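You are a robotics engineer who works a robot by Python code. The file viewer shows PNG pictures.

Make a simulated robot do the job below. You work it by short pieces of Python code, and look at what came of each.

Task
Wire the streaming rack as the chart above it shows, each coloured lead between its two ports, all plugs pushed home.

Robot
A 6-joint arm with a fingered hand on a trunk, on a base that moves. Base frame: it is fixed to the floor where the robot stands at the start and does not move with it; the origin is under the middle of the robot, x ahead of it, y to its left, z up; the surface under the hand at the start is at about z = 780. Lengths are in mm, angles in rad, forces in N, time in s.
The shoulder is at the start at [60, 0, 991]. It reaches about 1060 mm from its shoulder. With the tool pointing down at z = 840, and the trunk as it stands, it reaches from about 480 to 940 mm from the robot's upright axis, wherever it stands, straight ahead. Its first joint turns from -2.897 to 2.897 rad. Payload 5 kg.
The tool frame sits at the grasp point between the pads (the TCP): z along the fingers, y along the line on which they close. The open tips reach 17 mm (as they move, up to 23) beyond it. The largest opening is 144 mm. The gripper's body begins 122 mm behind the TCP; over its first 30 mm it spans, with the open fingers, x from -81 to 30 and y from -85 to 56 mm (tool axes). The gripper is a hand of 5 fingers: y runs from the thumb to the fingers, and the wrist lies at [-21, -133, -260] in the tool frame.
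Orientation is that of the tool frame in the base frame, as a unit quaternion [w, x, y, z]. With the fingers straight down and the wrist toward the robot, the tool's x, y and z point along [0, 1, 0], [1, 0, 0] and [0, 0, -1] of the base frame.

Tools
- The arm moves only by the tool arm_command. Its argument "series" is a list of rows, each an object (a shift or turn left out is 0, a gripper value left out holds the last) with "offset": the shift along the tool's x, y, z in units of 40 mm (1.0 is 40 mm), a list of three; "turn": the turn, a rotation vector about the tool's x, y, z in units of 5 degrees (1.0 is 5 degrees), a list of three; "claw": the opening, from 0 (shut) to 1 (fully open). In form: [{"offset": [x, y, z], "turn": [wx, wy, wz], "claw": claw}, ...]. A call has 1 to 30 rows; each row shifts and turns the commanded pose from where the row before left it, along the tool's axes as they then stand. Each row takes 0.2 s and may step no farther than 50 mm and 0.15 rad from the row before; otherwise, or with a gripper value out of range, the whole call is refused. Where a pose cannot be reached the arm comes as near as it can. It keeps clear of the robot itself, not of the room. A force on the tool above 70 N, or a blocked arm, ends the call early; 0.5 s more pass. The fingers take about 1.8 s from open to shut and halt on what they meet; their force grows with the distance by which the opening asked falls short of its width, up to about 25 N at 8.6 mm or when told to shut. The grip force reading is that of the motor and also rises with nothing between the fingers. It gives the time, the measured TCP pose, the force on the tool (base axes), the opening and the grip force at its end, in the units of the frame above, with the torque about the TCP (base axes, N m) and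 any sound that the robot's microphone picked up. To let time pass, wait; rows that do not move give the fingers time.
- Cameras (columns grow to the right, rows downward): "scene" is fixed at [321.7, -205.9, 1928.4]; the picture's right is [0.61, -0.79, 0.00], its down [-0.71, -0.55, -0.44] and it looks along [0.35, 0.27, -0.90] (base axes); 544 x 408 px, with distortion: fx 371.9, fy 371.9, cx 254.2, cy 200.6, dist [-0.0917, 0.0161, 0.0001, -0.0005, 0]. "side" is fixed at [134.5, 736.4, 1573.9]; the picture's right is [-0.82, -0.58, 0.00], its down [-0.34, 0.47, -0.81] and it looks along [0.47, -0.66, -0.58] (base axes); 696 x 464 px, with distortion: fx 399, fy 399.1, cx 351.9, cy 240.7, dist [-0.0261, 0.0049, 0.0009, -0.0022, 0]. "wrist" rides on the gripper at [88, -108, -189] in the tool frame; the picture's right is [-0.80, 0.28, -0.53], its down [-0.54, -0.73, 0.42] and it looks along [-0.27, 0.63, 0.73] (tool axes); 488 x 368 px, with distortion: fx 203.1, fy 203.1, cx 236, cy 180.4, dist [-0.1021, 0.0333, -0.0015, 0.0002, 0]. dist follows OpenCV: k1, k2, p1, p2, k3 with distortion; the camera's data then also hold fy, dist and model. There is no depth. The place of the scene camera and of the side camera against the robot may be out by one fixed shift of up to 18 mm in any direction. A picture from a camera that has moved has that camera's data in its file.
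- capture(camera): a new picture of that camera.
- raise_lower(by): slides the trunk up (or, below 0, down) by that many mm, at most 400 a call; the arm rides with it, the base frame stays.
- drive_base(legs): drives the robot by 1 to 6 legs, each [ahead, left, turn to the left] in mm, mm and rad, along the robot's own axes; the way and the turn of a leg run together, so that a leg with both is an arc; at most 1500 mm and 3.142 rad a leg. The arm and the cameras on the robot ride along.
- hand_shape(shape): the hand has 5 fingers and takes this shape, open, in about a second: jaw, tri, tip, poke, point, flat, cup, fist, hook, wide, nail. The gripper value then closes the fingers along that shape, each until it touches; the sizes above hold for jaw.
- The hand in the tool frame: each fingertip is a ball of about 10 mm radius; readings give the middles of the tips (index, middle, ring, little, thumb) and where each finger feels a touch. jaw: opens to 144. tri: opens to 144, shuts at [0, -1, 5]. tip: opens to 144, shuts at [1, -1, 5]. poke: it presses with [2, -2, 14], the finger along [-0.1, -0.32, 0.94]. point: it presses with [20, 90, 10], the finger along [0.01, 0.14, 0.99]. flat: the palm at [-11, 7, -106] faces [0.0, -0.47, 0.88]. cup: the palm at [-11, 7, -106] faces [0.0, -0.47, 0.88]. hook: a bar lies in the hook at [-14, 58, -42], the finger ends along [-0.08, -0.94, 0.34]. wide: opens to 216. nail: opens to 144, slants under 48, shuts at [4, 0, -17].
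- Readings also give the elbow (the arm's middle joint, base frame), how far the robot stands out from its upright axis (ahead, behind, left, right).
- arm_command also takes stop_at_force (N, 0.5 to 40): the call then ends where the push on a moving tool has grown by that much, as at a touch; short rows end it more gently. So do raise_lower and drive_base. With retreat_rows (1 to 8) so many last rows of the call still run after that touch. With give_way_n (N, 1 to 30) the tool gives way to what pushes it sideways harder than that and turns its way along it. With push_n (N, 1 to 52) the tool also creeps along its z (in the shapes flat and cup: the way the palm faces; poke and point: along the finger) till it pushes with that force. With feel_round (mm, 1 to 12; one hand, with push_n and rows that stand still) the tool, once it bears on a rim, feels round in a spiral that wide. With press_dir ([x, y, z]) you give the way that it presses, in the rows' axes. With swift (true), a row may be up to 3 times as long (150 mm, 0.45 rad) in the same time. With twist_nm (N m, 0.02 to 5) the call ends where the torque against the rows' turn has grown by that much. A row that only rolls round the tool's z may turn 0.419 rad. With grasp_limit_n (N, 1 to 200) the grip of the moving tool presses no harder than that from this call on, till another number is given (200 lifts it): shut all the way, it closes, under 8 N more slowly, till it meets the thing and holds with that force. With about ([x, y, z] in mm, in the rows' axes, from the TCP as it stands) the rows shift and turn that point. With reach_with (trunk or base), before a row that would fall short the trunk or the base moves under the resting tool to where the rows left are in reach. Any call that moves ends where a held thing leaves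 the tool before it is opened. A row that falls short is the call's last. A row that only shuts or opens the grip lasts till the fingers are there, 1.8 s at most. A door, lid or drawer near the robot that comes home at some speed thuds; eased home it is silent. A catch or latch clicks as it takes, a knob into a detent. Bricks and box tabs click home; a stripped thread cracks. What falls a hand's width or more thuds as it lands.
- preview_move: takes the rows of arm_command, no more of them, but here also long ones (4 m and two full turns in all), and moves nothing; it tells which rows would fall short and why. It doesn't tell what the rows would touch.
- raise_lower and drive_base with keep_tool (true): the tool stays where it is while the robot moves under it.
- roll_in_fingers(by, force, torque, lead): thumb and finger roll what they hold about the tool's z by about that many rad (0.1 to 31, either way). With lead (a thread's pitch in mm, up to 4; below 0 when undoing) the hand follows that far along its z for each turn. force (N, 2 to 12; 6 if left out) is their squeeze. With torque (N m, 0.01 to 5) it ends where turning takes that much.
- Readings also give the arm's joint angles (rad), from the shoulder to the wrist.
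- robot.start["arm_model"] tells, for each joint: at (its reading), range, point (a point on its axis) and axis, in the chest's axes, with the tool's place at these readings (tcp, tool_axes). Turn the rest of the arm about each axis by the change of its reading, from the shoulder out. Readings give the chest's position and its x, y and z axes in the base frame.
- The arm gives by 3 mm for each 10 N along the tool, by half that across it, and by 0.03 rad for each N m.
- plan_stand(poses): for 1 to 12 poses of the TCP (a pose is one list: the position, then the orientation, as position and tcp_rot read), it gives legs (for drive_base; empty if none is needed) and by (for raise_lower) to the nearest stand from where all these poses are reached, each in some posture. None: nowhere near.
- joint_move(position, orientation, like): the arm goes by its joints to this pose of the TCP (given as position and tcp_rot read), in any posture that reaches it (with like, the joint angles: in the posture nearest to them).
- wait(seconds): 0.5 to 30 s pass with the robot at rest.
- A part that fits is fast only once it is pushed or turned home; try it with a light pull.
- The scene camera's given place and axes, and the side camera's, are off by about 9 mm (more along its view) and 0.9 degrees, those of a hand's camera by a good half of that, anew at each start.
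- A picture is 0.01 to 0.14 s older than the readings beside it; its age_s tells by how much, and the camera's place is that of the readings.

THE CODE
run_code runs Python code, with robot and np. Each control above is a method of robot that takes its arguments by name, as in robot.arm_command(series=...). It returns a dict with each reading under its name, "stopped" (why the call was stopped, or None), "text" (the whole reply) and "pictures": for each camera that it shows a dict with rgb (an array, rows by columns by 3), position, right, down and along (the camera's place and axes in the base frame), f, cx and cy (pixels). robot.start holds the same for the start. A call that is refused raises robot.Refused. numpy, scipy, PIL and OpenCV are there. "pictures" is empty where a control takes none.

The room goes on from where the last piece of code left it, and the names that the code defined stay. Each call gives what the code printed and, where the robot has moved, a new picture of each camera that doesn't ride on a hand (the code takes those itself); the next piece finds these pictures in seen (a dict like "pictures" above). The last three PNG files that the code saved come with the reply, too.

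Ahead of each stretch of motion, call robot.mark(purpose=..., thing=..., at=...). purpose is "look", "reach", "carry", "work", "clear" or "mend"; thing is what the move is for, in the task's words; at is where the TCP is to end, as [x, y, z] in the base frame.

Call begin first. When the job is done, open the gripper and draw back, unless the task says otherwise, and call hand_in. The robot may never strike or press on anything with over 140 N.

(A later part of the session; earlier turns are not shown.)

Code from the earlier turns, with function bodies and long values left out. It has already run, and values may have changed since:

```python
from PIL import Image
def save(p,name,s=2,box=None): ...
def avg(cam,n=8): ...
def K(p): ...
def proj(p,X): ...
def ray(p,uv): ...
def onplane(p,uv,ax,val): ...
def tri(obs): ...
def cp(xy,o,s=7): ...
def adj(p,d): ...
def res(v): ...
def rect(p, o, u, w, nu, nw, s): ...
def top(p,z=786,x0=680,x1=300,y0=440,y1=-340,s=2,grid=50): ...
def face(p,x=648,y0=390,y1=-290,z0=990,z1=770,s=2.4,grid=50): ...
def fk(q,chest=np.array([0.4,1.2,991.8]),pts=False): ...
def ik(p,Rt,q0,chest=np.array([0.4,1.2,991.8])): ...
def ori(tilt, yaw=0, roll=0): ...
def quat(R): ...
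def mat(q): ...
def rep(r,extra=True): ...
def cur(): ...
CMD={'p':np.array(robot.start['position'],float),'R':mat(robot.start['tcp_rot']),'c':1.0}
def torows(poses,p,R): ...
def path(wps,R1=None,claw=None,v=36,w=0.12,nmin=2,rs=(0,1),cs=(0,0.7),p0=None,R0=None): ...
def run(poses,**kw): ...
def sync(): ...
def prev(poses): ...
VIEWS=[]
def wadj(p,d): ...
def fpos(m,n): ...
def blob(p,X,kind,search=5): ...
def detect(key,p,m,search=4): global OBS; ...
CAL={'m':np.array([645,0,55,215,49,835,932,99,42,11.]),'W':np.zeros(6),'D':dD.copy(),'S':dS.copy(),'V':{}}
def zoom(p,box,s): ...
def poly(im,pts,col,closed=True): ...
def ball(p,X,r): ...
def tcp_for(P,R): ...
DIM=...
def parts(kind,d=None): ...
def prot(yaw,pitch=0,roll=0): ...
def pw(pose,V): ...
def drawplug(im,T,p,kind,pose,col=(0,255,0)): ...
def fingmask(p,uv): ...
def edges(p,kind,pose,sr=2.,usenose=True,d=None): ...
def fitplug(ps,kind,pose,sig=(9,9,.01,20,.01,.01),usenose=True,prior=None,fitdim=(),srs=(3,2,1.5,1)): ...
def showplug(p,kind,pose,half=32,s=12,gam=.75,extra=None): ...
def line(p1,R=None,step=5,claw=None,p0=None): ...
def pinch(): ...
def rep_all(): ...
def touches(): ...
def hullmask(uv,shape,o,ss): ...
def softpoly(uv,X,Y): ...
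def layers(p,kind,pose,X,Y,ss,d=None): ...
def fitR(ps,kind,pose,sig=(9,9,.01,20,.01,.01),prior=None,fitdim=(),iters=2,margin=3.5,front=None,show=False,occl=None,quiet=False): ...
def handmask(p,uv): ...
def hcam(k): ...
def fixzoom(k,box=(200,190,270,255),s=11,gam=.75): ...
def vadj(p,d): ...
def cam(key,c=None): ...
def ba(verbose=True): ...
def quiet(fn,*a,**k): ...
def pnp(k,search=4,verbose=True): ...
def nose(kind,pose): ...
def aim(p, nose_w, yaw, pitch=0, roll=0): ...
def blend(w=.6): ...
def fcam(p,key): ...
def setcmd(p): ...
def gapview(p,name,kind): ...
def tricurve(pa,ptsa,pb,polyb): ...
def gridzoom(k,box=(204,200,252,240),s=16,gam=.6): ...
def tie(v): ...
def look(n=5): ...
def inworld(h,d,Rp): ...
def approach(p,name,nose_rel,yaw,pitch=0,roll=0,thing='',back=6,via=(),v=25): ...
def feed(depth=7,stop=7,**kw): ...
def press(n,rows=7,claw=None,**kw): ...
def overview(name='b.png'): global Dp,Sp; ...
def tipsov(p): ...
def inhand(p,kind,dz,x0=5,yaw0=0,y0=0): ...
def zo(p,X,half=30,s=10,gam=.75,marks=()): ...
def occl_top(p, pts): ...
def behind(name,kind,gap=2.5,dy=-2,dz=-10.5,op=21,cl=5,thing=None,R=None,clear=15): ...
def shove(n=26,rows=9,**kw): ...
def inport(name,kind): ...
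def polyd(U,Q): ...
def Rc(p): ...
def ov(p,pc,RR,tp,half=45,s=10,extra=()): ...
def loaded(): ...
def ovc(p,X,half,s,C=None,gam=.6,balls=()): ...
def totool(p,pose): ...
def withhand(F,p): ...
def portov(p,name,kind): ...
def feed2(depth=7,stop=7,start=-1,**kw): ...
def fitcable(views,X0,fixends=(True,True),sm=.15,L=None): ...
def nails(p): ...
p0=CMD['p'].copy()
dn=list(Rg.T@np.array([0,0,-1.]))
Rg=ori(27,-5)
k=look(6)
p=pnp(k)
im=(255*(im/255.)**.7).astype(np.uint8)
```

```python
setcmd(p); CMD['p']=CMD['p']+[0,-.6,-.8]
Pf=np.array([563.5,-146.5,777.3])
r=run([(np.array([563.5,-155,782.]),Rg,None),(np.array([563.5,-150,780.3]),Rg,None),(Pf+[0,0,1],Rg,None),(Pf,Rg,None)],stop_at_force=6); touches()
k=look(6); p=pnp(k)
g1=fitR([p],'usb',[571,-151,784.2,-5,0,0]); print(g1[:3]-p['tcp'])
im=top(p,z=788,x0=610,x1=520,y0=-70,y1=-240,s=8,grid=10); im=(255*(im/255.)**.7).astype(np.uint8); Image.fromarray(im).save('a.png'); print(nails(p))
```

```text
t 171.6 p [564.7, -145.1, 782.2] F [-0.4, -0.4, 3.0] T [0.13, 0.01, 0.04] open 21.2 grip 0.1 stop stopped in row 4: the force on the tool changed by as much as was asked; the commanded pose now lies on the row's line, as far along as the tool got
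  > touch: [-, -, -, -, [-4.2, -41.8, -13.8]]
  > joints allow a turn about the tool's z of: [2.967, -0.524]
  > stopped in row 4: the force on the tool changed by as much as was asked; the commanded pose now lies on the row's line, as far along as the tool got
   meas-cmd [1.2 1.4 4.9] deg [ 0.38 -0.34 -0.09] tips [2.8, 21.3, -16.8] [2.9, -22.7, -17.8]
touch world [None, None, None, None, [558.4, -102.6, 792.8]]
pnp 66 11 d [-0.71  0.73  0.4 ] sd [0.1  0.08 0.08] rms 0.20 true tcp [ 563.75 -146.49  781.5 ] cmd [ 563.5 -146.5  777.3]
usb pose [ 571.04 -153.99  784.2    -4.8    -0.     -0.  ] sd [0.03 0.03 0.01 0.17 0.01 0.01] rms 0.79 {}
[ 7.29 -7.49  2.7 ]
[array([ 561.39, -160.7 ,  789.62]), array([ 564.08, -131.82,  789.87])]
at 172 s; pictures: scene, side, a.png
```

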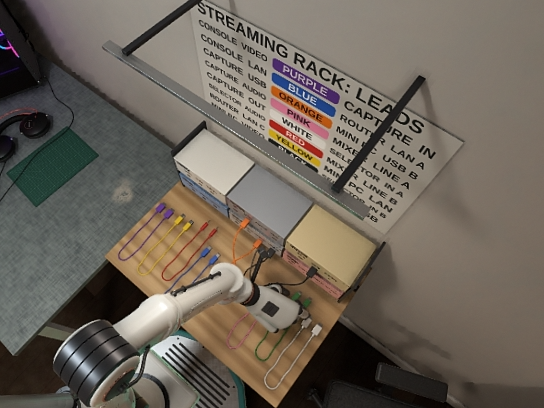

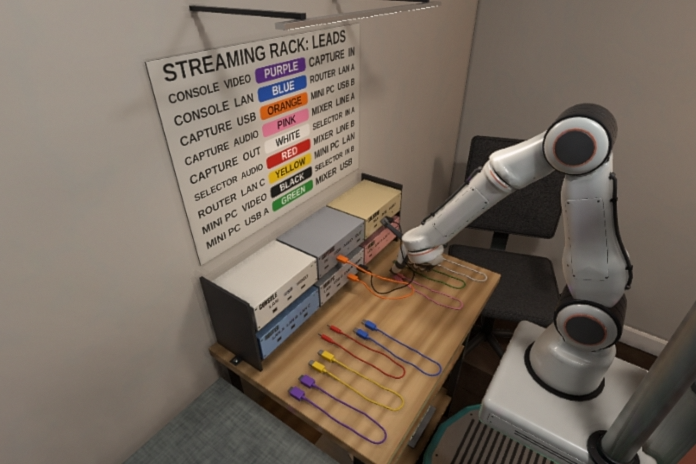

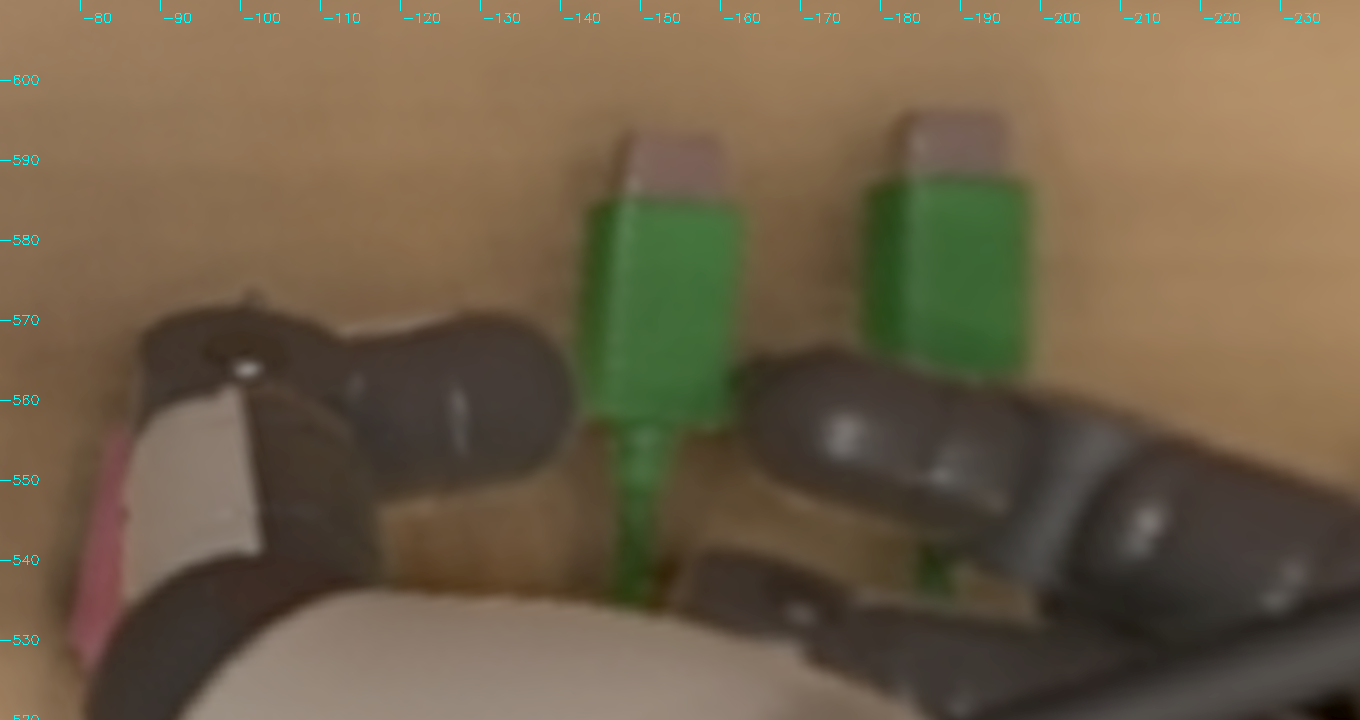

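```python
setcmd(p); CMD['p']=CMD['p']+[0,0,-.8]
P1=np.array([565,-153,781.5])
r=run([(P1+[0,3,.5],Rg,None),(P1,Rg,13.5/140)]+line(P1-[0,0,5],Rg,step=1.7,p0=P1),stop_at_force=4); touches()
k=look(6); p=pnp(k)
g1=fitR([p],'usb',g1); print(g1[:3]-p['tcp'])
Image.fromarray(showplug(p,'usb',g1,half=32,s=12)).save('a.png'); print(nails(p))
```

```text
t 173.1 p [565.7, -153.5, 780.7] F [0.2, 0.2, 0.7] T [0.0, -0.01, 0.04] open 11.2 grip 6.5 stop stopped in row 5: the force on the tool changed by as much as was asked; the commanded pose now lies on the row's line, as far along as the tool got
  > touch: [[-1.5, 7.5, -8.3], -, -, -, [-2.8, -8.0, -8.4]]
  > joints allow a turn about the tool's z of: [2.967, -0.524]
  > stopped in row 5: the force on the tool changed by as much as was asked; the commanded pose now lies on the row's line, as far along as the tool got
   meas-cmd [ 0.7 -0.5  4.2] deg [ 0.19  0.25 -0.14] tips [4.1, 14.5, -16.6] [4.1, -15.6, -19.0]
touch world [[560.0, -160.5, 787.4], None, None, None, [560.2, -145.0, 787.0]]
pnp 67 11 d [-0.33 -0.9   0.51] sd [0.1  0.08 0.09] rms 0.21 true tcp [ 564.78 -152.25  780.95] cmd [ 565.  -153.   776.5]
usb pose [ 571.54 -153.7   784.2    -3.6    -0.     -0.  ] sd [0.04 0.04 0.01 0.27 0.01 0.01] rms 0.65 {}
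[ 6.76 -1.45  3.25]
[array([ 564.35, -159.75,  789.57]), array([ 565.08, -144.66,  790.85])]
at 173 s; pictures: scene, side, a.png
```

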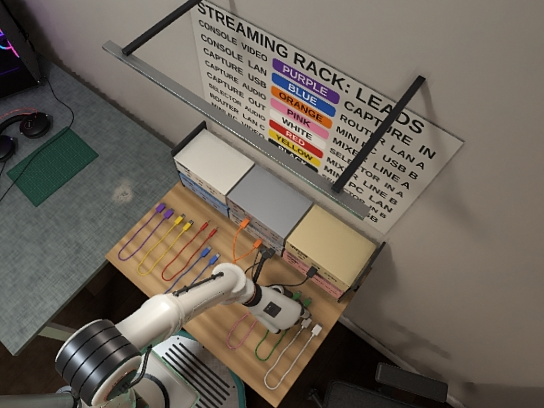

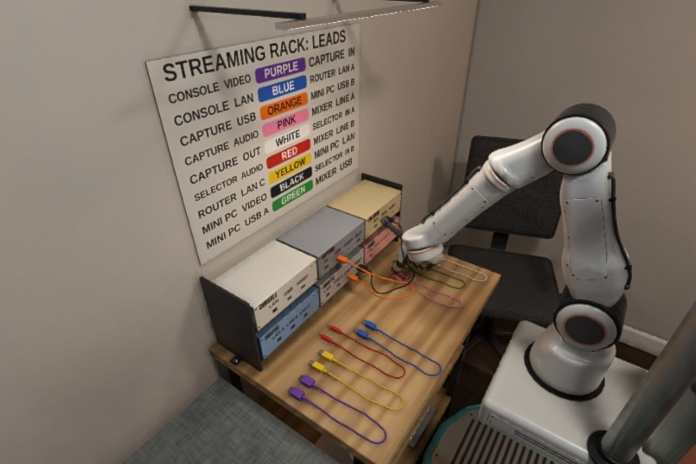

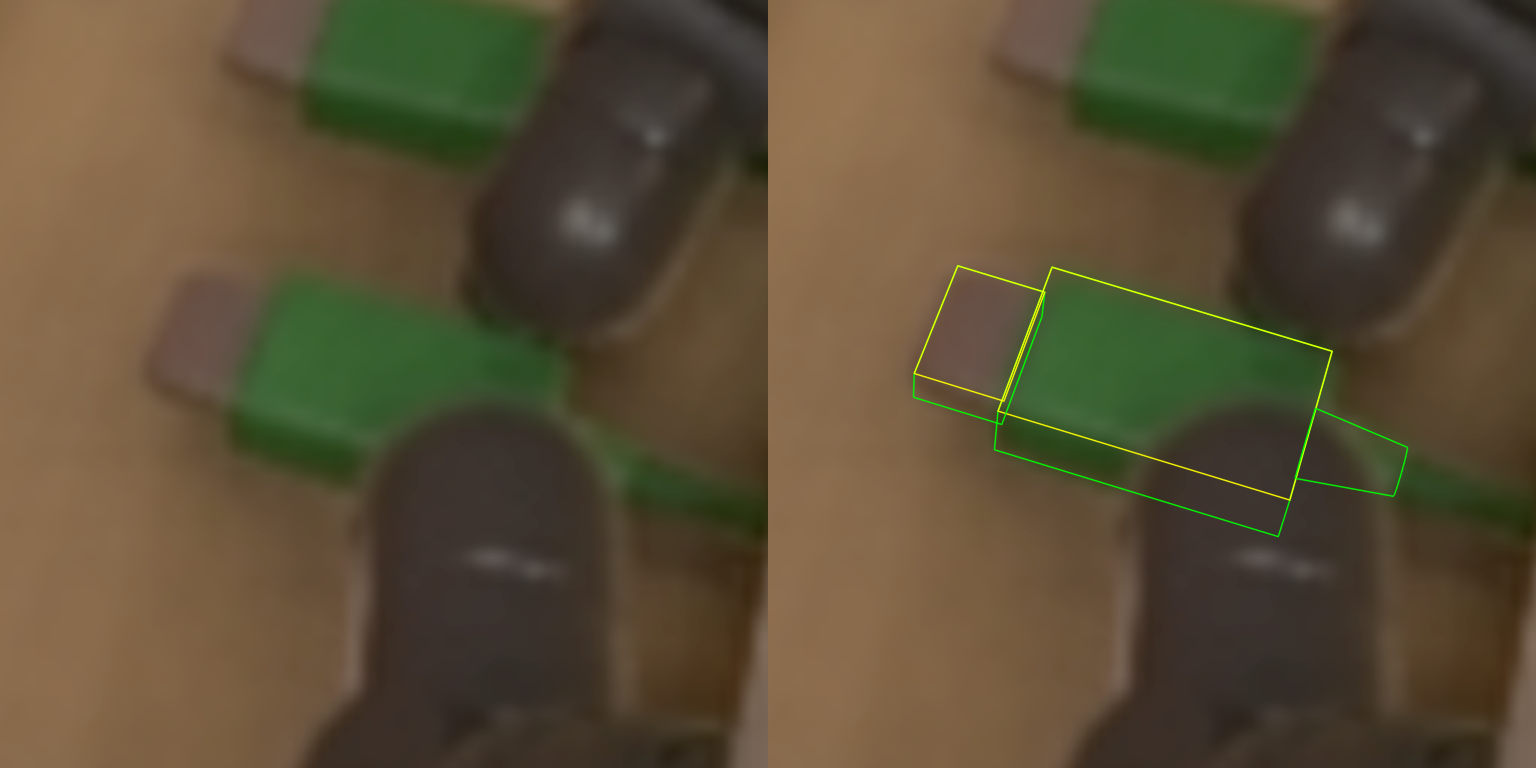

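```python
setcmd(p)
P1=np.array([564.5,-153,781.])
r=run([(P1,Rg,17.5/140)]*2+line(P1-[0,0,4.8],Rg,step=1.6,p0=P1),stop_at_force=5); touches()
k=look(4); p=pnp(k)
```

```text
t 174.7 p [564.8, -152.6, 780.5] F [-0.5, 0.6, 1.9] T [0.09, 0.0, 0.02] open 19.6 grip 0.1 stop stopped in row 5: the force on the tool changed by as much as was asked; the commanded pose now lies on the row's line, as far along as the tool got
  > touch: [[4.4, 28.7, -7.9], -, -, -, [-5.1, -48.3, -14.7]]
  > joints allow a turn about the tool's z of: [2.967, -0.524]
  > stopped in row 5: the force on the tool changed by as much as was asked; the commanded pose now lies on the row's line, as far along as the tool got
   meas-cmd [0.3 0.4 4.3] deg [-0.05  0.02 -0.2 ] tips [3.6, 19.8, -16.2] [3.4, -21.4, -18.0]
touch world [[562.5, -181.2, 789.6], None, None, None, [558.0, -103.5, 791.2]]
pnp 68 11 d [-1.89 -0.55 -0.08] sd [0.11 0.09 0.1 ] rms 0.24 true tcp [ 563.92 -153.55  780.74] cmd [ 564.5 -153.   776.2]
at 175 s; pictures: scene, side
```

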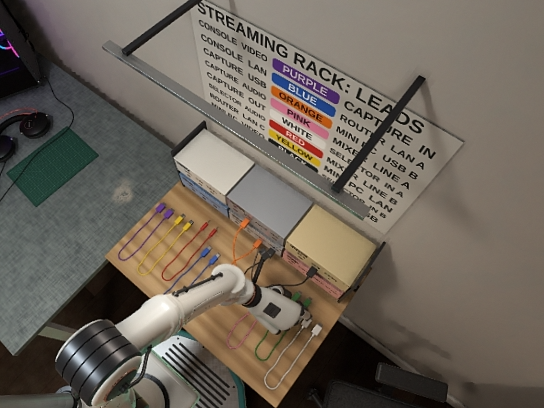

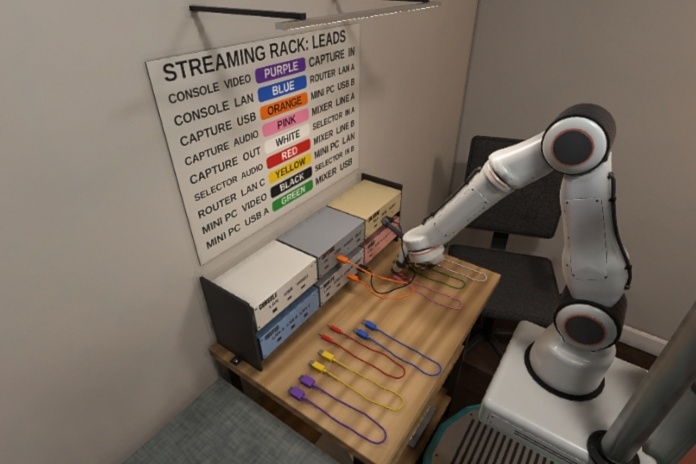

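```python
setcmd(p); CMD['p']=CMD['p']+[0,0,-.5]
robot.mark(purpose='reach',thing='green lead, first plug (sliding it clear of its neighbours)',at=[585.,-139.,777.])
P0=np.array([564.3,-153.3,780.6]); P1=np.array([585,-139,781.])
r=run([(P0,Rg,0.)]*2+path([P0+[6,3,.7],P1],Rg,v=9,p0=P0),grasp_limit_n=7); touches()
k=look(4); p=pnp(k); g1=fitR([p],'usb',[*(p['tcp'][:2]+[7,-1]),784.2,-4,0,0]); print(g1[:3]-p['tcp'])
im=top(p,z=788,x0=630,x1=530,y0=-60,y1=-230,s=7,grid=10); im=(255*(im/255.)**.7).astype(np.uint8); Image.fromarray(im).save('a.png')
```

```text
t 176.4 p [586.1, -138.8, 781.1] F [-0.2, -1.6, 2.1] T [0.05, 0.0, 0.0] open 6.8 grip 5.7 stop None
  > touch: [[0.0, 6.9, -7.3], -, -, -, [-3.5, -9.9, -7.7]]
  > joints allow a turn about the tool's z of: [2.793, -0.698]
   meas-cmd [1.1 0.2 0.1] deg [-0.05  0.02 -0.2 ] tips [4.7, 14.4, -14.6] [3.1, -17.2, -16.6]
touch world [[582.2, -145.4, 787.6], None, None, None, [580.4, -128.3, 786.4]]
pnp 69 8 d [-0.67 -0.12 -0.36] sd [0.13 0.12 0.09] rms 0.21 true tcp [ 585.45 -139.95  780.92] cmd [ 585. -139.  781.]
usb pose [ 592.12 -139.23  784.2    -2.68   -0.      0.  ] sd [0.04 0.04 0.01 0.23 0.01 0.01] rms 0.76 {}
[6.68 0.72 3.28]
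at 176 s; pictures: scene, side, a.png
```

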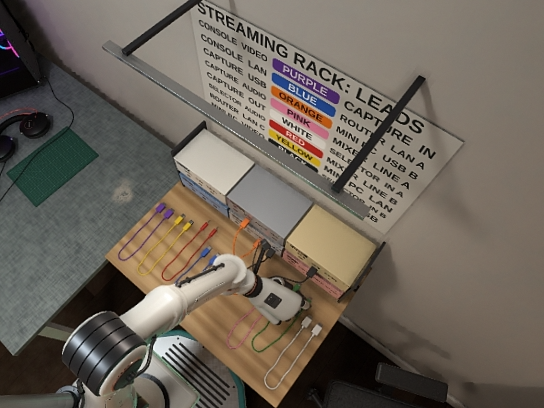

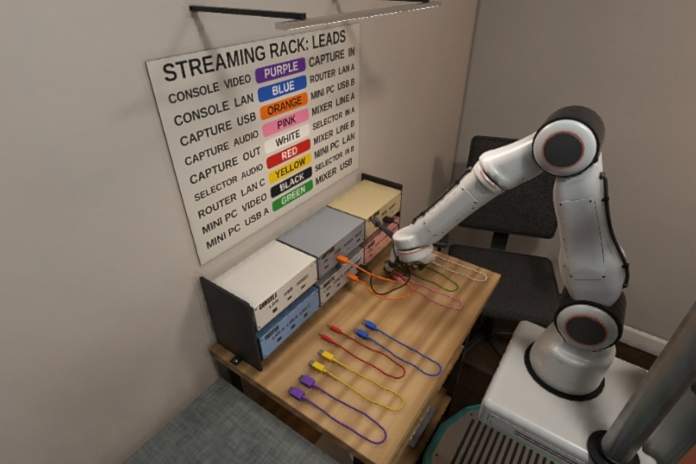

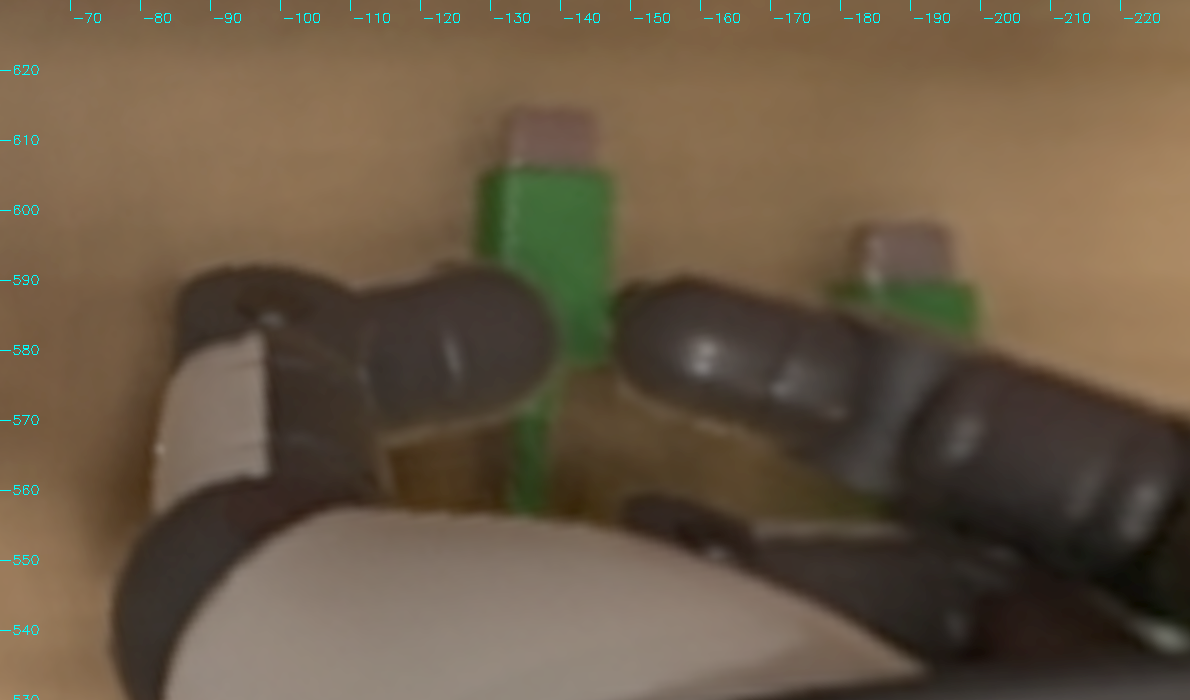

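```python
setcmd(p); CMD['p']=CMD['p']+[0,.4,-.4]
P1=np.array([584.3,-139,781.])
r=run([(P1,Rg,18/140)]*2+line(P1-[0,0,4.5],Rg,step=1.5,p0=P1),stop_at_force=5); touches()
k=look(4); p=pnp(k); g1=fitR([p],'usb',g1); print(g1[:3]-p['tcp'])
Image.fromarray(showplug(p,'usb',g1,half=32,s=12)).save('a.png')
```

```text
t 178.2 p [585.3, -138.7, 779.4] F [0.0, 0.5, 1.0] T [-0.04, -0.01, -0.01] open 18.4 grip 0.1 stop stopped in row 5: the force on the tool changed by as much as was asked; the commanded pose now lies on the row's line, as far along as the tool got
  > joints allow a turn about the tool's z of: [2.793, -0.698]
  > stopped in row 5: the force on the tool changed by as much as was asked; the commanded pose now lies on the row's line, as far along as the tool got
   meas-cmd [1.  0.3 2.9] deg [ 0.41  0.36 -0.09] tips [3.9, 20.1, -14.5] [2.1, -19.2, -18.7]
pnp 70 7 d [-1.34 -0.33  0.27] sd [0.14 0.11 0.09] rms 0.19 true tcp [ 584.14 -138.99  779.57] cmd [ 584.3 -139.   776.5]
usb pose [ 590.61 -138.7   784.2    -0.52   -0.     -0.  ] sd [0.03 0.03 0.01 0.2  0.01 0.01] rms 0.82 {}
[6.47 0.29 4.63]
at 178 s; pictures: scene, side, a.png
```

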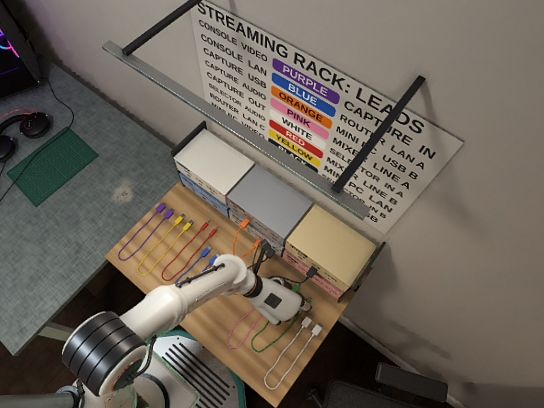

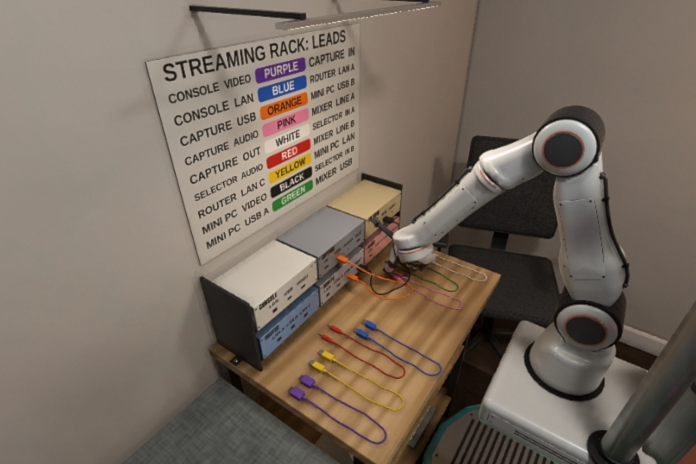

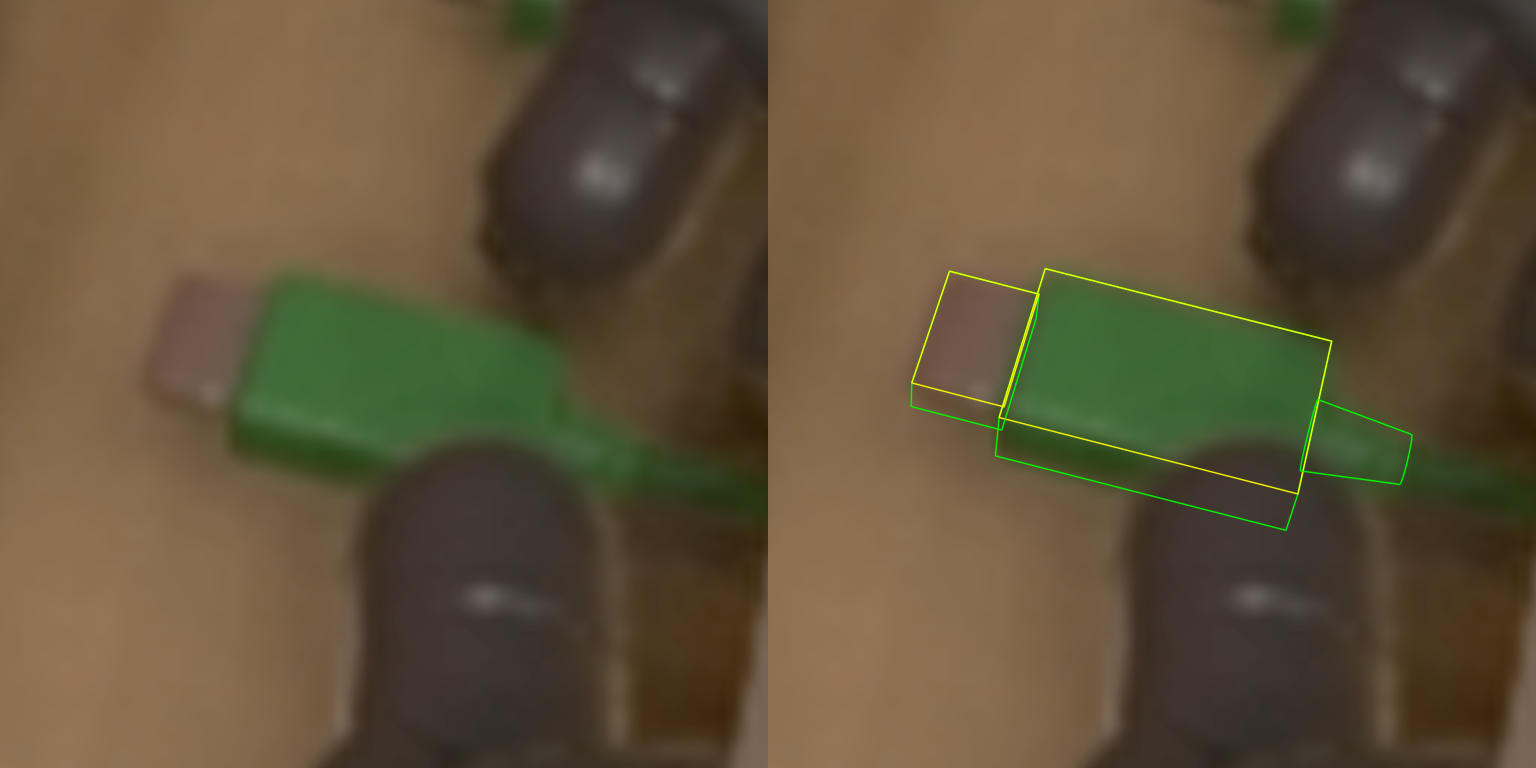

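```python
setcmd(p); CMD['p']=CMD['p']+[0,0,-.3]
P1=np.array([582.3,-138.7,777.8])
r=run([(P1,Rg,None)]+[(P1,Rg,0.)]*3,grasp_limit_n=12); touches()
k0=look(5); p0_=pnp(k0); g1=fitR([p0_],'usb',g1); print(g1[:3]-p0_['tcp'])
Image.fromarray(showplug(p0_,'usb',g1,half=32,s=12)).save('a.png')
```

```text
t 179.9 p [583.2, -138.6, 777.4] F [-0.5, -0.6, 1.1] T [0.05, 0.0, 0.06] open 9.2 grip 4.9 stop None
  > mean force: [-0.53, -0.69, 0.98]
  > touch: [[1.0, 6.4, -9.2], -, -, -, [0.1, -9.8, -11.0]]
  > joints allow a turn about the tool's z of: [2.967, -0.698]
   meas-cmd [ 0.9  0.1 -0.4] deg [-0.05 -0.1  -0.2 ] tips [4.6, 14.7, -16.0] [3.4, -16.9, -18.2]
touch world [[579.3, -144.7, 786.1], None, None, None, [579.2, -128.4, 787.2]]
pnp 71 11 d [-0.95 -0.84  0.14] sd [0.11 0.08 0.07] rms 0.16 true tcp [ 582.47 -138.62  778.16] cmd [ 582.3 -138.7  777.8]
usb pose [ 591.45 -137.52  784.2     0.3    -0.     -0.  ] sd [0.04 0.04 0.01 0.23 0.01 0.01] rms 0.79 {}
[8.98 1.1  6.05]
at 180 s; pictures: scene, side, a.png
```

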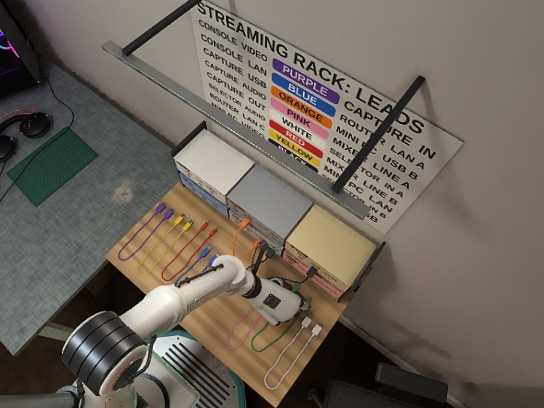

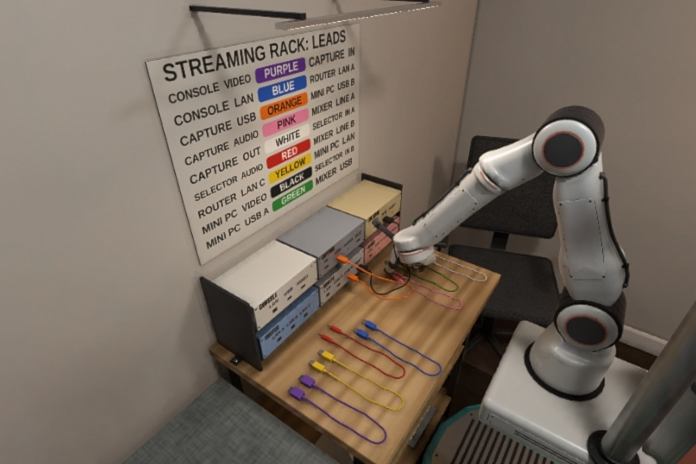

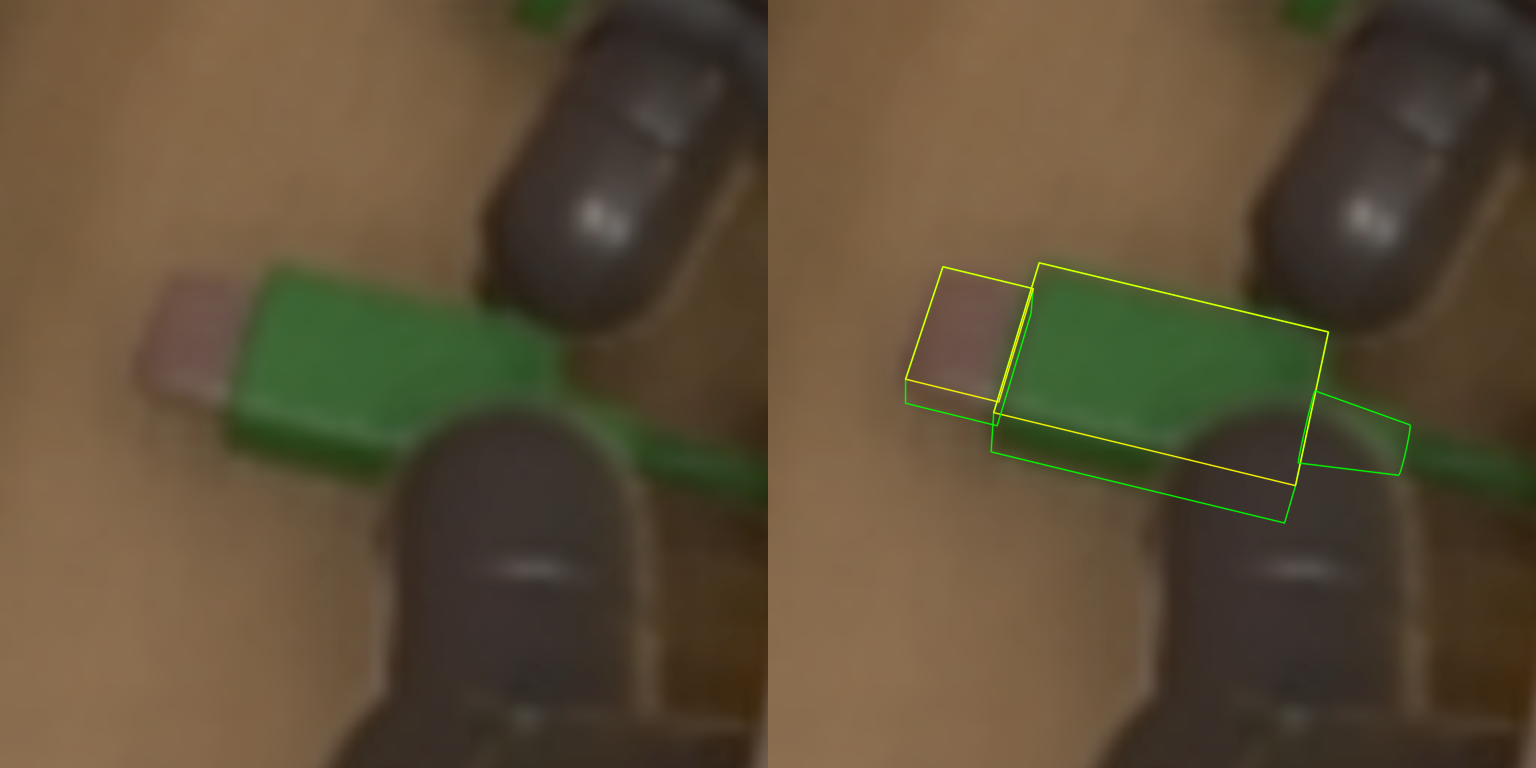

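```python
robot.mark(purpose='carry',thing='green lead, first plug to mixer USB',at=[580.,-83.,829.])
p0=CMD['p'].copy()
r=run([(p0,Rg,0.)]*2+[(p0+[0,0,3],Rg,0.),(p0+[-1,1,9],Rg,0.)]+path([p0+[-4,18,34],[580,-83,829]],ori(27,-4),v=18,p0=p0+[-1,1,9]),grasp_limit_n=18); touches()
k=look(8); p=pnp(k)
b,b2=inhand(p,'usb',6.0,x0=9); save(VIEWS[k],'b.png',2)
def cmpgrip(ka,kb,box=(204,196,254,236)): Image.fromarray(np.hstack([fixzoom(ka,box,16,.6),fixzoom(kb,box,16,.6)])).save('c.png')
cmpgrip(k0,k)
```

```text
t 182.4 p [581.7, -80.9, 827.4] F [-0.2, 0.0, -2.1] T [0.07, -0.03, 0.06] open 7.5 grip 7.8 stop None
  > touch: [[0.1, 7.4, -9.6], -, -, -, [-1.0, -10.0, -8.4]]
  > joints allow a turn about the tool's z of: [2.443, -0.873]
   meas-cmd [ 1.7  2.1 -1.6] deg [ 0.09 -0.44  0.14] tips [4.4, 14.2, -14.9] [3.1, -17.6, -17.3]
touch world [[576.9, -88.0, 836.0], None, None, None, [577.6, -70.6, 834.4]]
pnp 72 11 d [-0.82  0.24  0.03] sd [0.12 0.09 0.1 ] rms 0.22 true tcp [580.38 -81.93 828.62] cmd [580. -83. 829.]
usb pose [589.28 -80.02 834.62   1.16  -0.     0.  ] sd [0.04 0.04 0.01 0.24 0.01 0.01] rms 0.75 {}
 fixed z: [8.9  1.91 6.  ] nose [30.89  2.35  6.  ]
usb pose [589.17 -80.12 834.63  -1.07  -5.16   3.58] sd [0.04 0.05 0.05 0.43 0.81 0.61] rms 0.73 {}
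 free tilt: [8.78 1.82 6.01] nose [30.69  1.41  4.03]
at 182 s; pictures: scene, side, a.png, b.png, c.png
```

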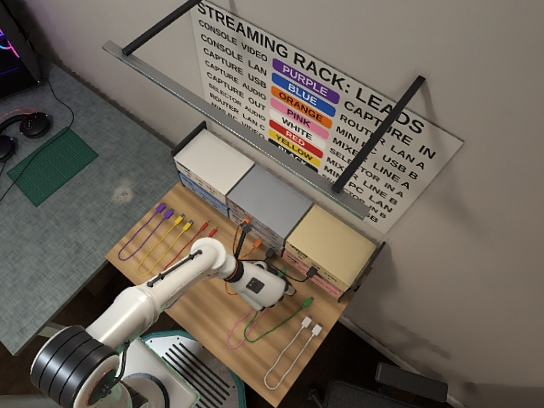

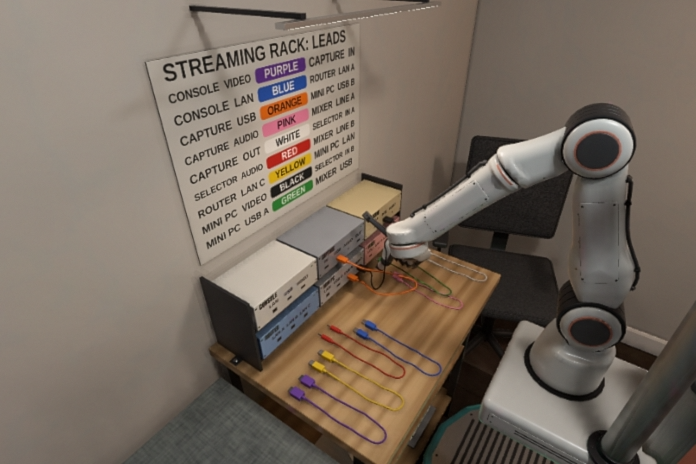

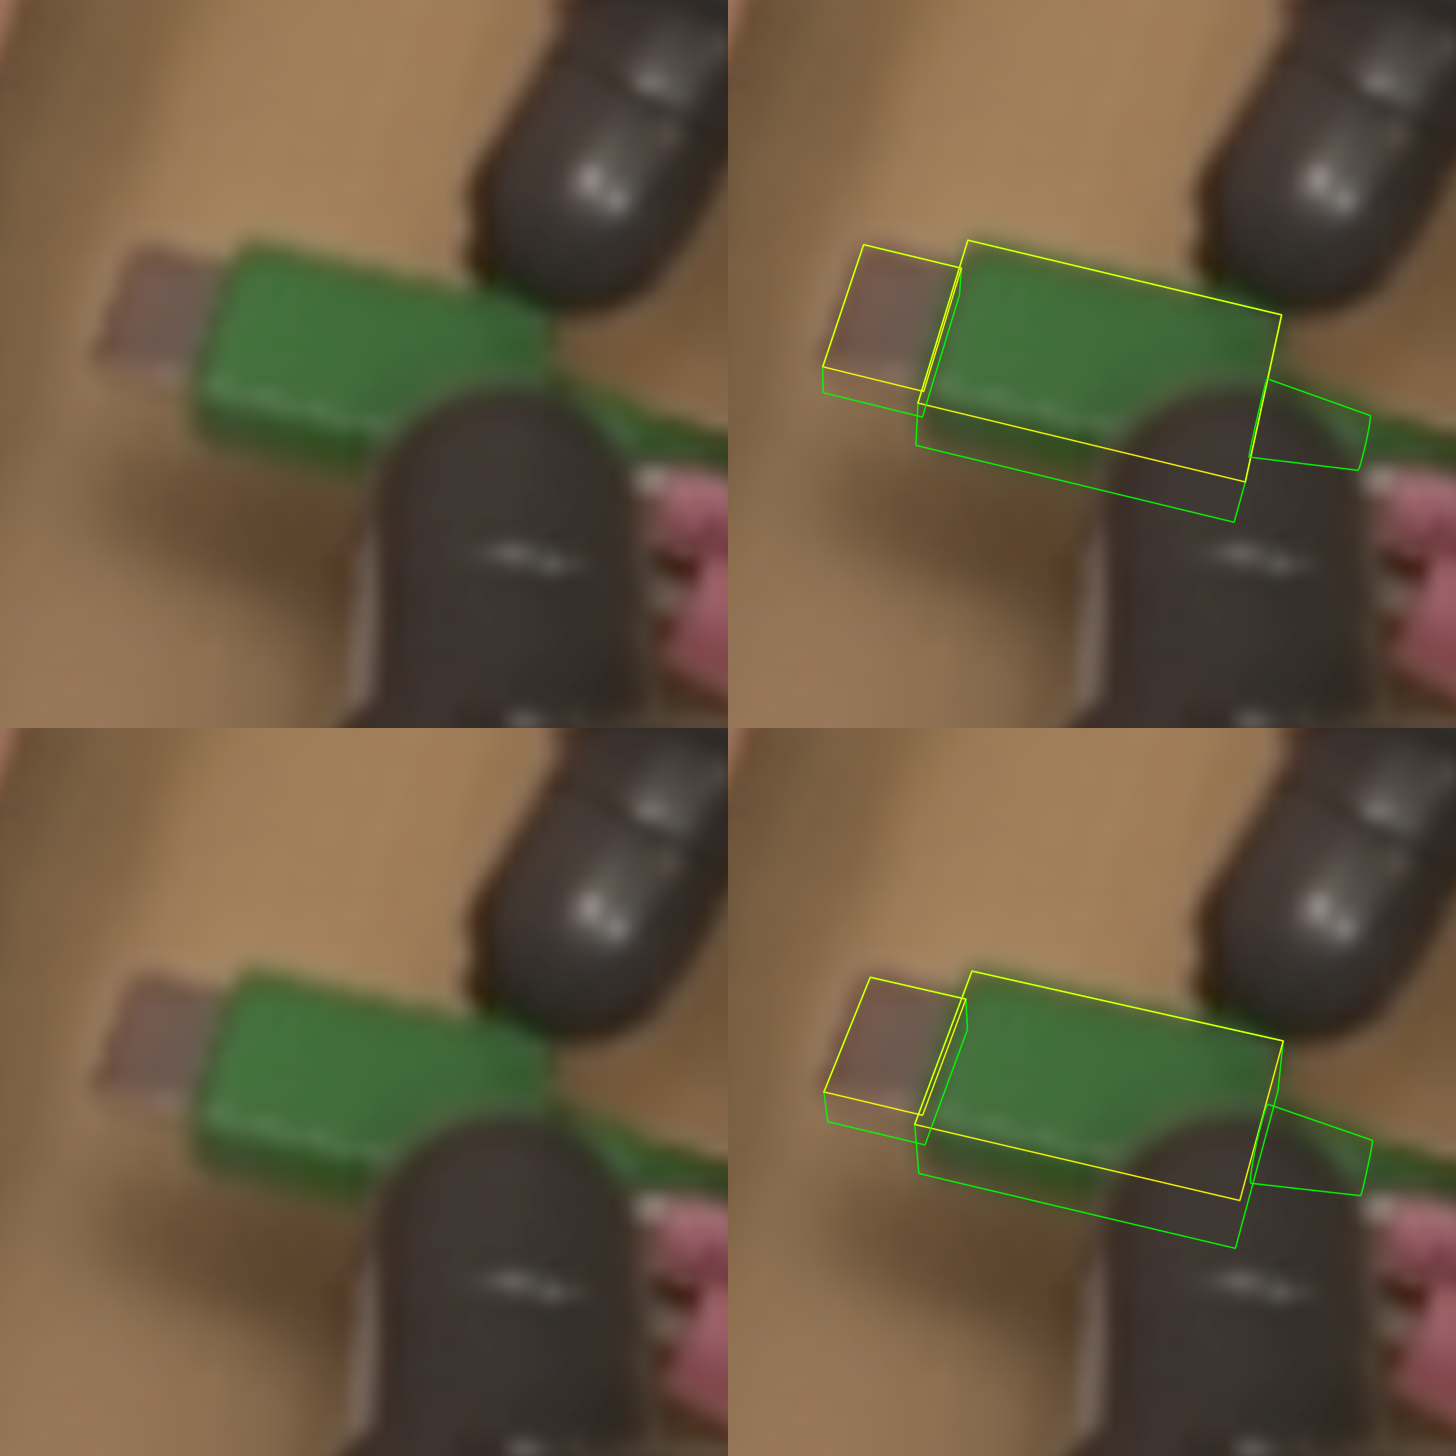

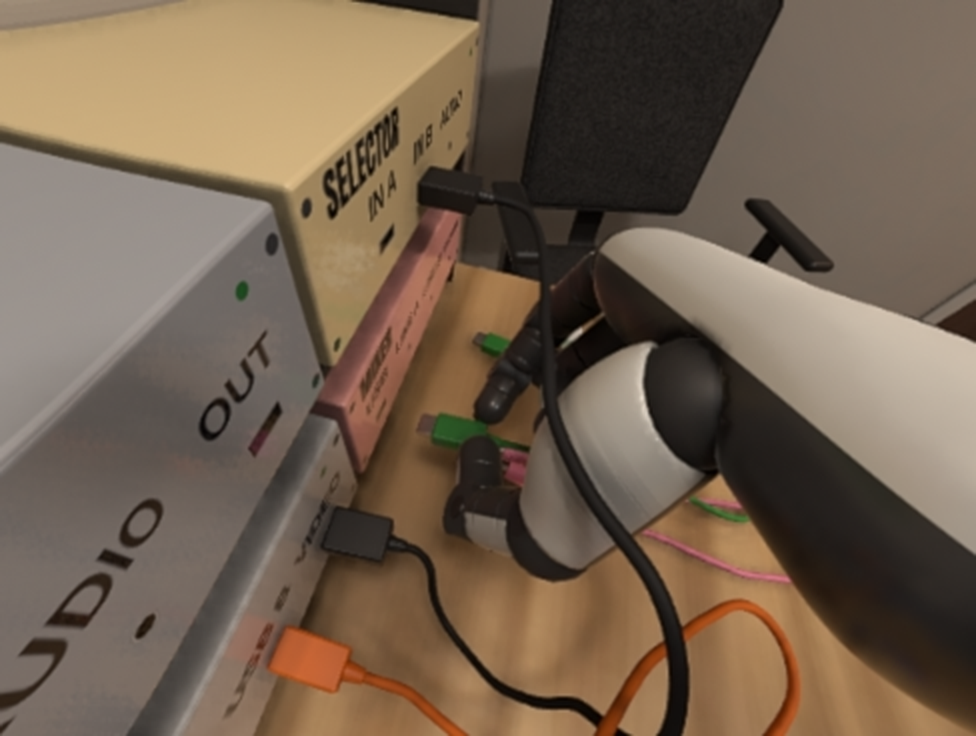

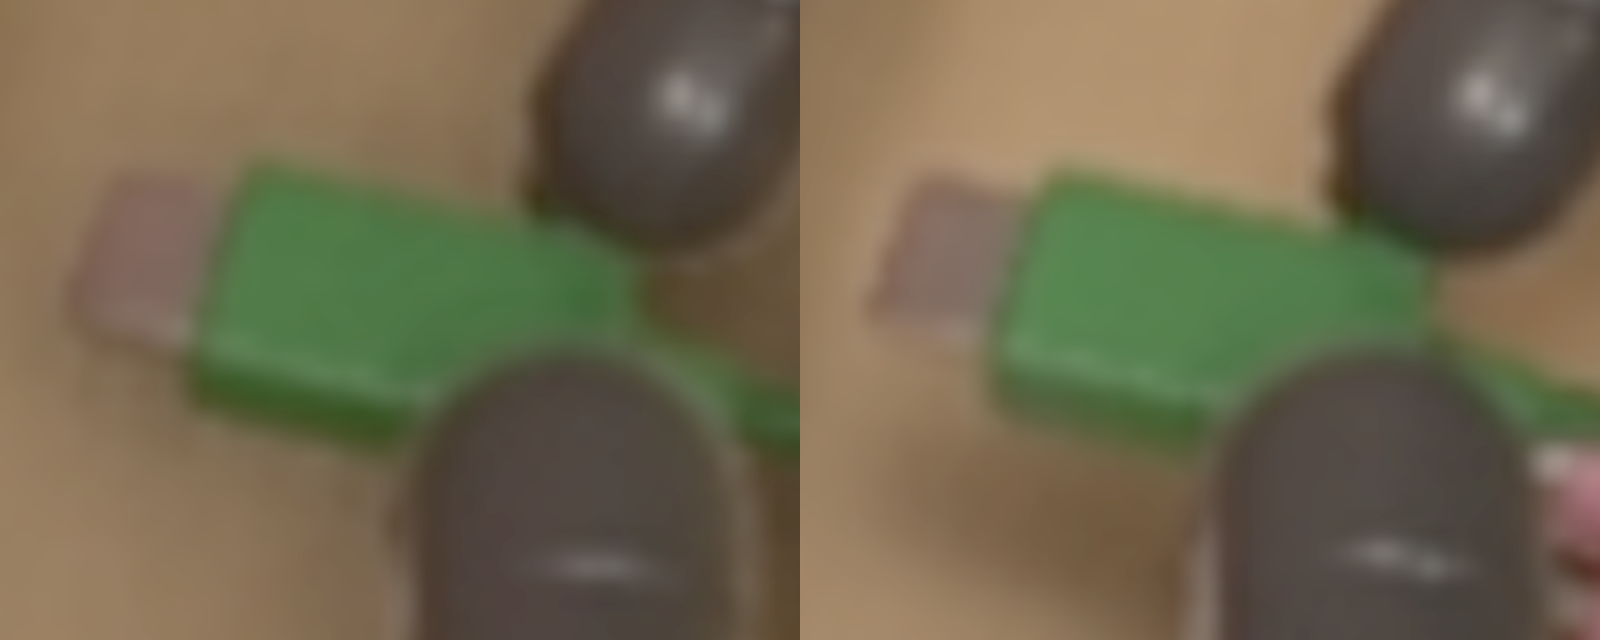

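```python
approach(p,'xUSB',[30.9,2.1,5.5],0.8,thing='green lead, first plug into mixer USB',back=4,v=14)
CMD['p']=CMD['p']+.5*(cur()[0]-CMD['p'])
r=feed2(7,6)
def chk(name,kind,depth=4,show='a.png',n=6):
    k=look(n); p=pnp(k); port=fpos(CAL['m'],name); d=DIM[kind]
    v=fitR([p],kind,[*(port-[d['L']/2+d['nl']-depth,0,0]),0,0,0],sig=(5,5,.01,10,.01,.01)); print('nose-port',nose(kind,v)-port,'of',d['nl'],' centre-tcp',v[:3]-p['tcp'])
    Image.fromarray(showplug(p,kind,v,half=28,s=14,extra=portov(p,name,kind))).save(show); return k,p,v
k,p,v=chk('xUSB','usb')
```

```text
t 183.2 p [601.1, -83.5, 829.9] F [-0.2, -0.5, 0.1] T [0.01, -0.01, 0.02] open 7.8 grip 7.9 stop None
  > touch: [[-0.4, 6.7, -8.6], -, -, -, [-0.8, -9.1, -9.3]]
  > joints allow a turn about the tool's z of: [2.443, -1.047]
   meas-cmd [1.86 0.04 0.32] deg [-0.26  0.52  0.21] tips [4.4, 14.2, -14.9] [3.1, -17.6, -17.3]
off [-2.14  0.04  0.32]
t 185.0 p [606.0, -83.2, 830.0] F [-0.5, 0.2, -0.5] T [0.01, -0.07, -0.01] open 6.6 grip 17.9 stop stopped in row 5: the force on the tool changed by as much as was asked; the commanded pose now lies on the row's line, as far along as the tool got
  > touch: [[-1.5, 7.2, -7.6], -, -, -, [-1.8, -9.1, -8.7]]
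  > joints allow a turn about the tool's z of: [2.443, -1.047]
  > stopped in row 5: the force on the tool changed by as much as was asked; the commanded pose now lies on the row's line, as far along as the tool got
   meas-cmd [-4.24  0.34  0.42] deg [-0.07 -0.08  0.26] tips [5.3, 14.1, -14.8] [3.1, -17.6, -17.3]
touch world [[600.6, -90.0, 836.0], None, None, None, [601.2, -73.7, 836.9]]
depth [2.76 0.34 0.42]
pnp 73 6 d [-0.25 -0.45  0.11] sd [0.3  0.13 0.12] rms 0.47 true tcp [606.26 -84.26 829.77] cmd [610.24 -83.54 829.58]
usb pose [615.37 -82.27 835.08   2.19   0.     0.  ] sd [0.04 0.04 0.01 0.24 0.01 0.01] rms 1.03 {}
nose-port [3.17 0.58 0.  ] of 8.5  centre-tcp [9.11 1.98 5.32]
at 185 s; pictures: scene, side, a.png
```

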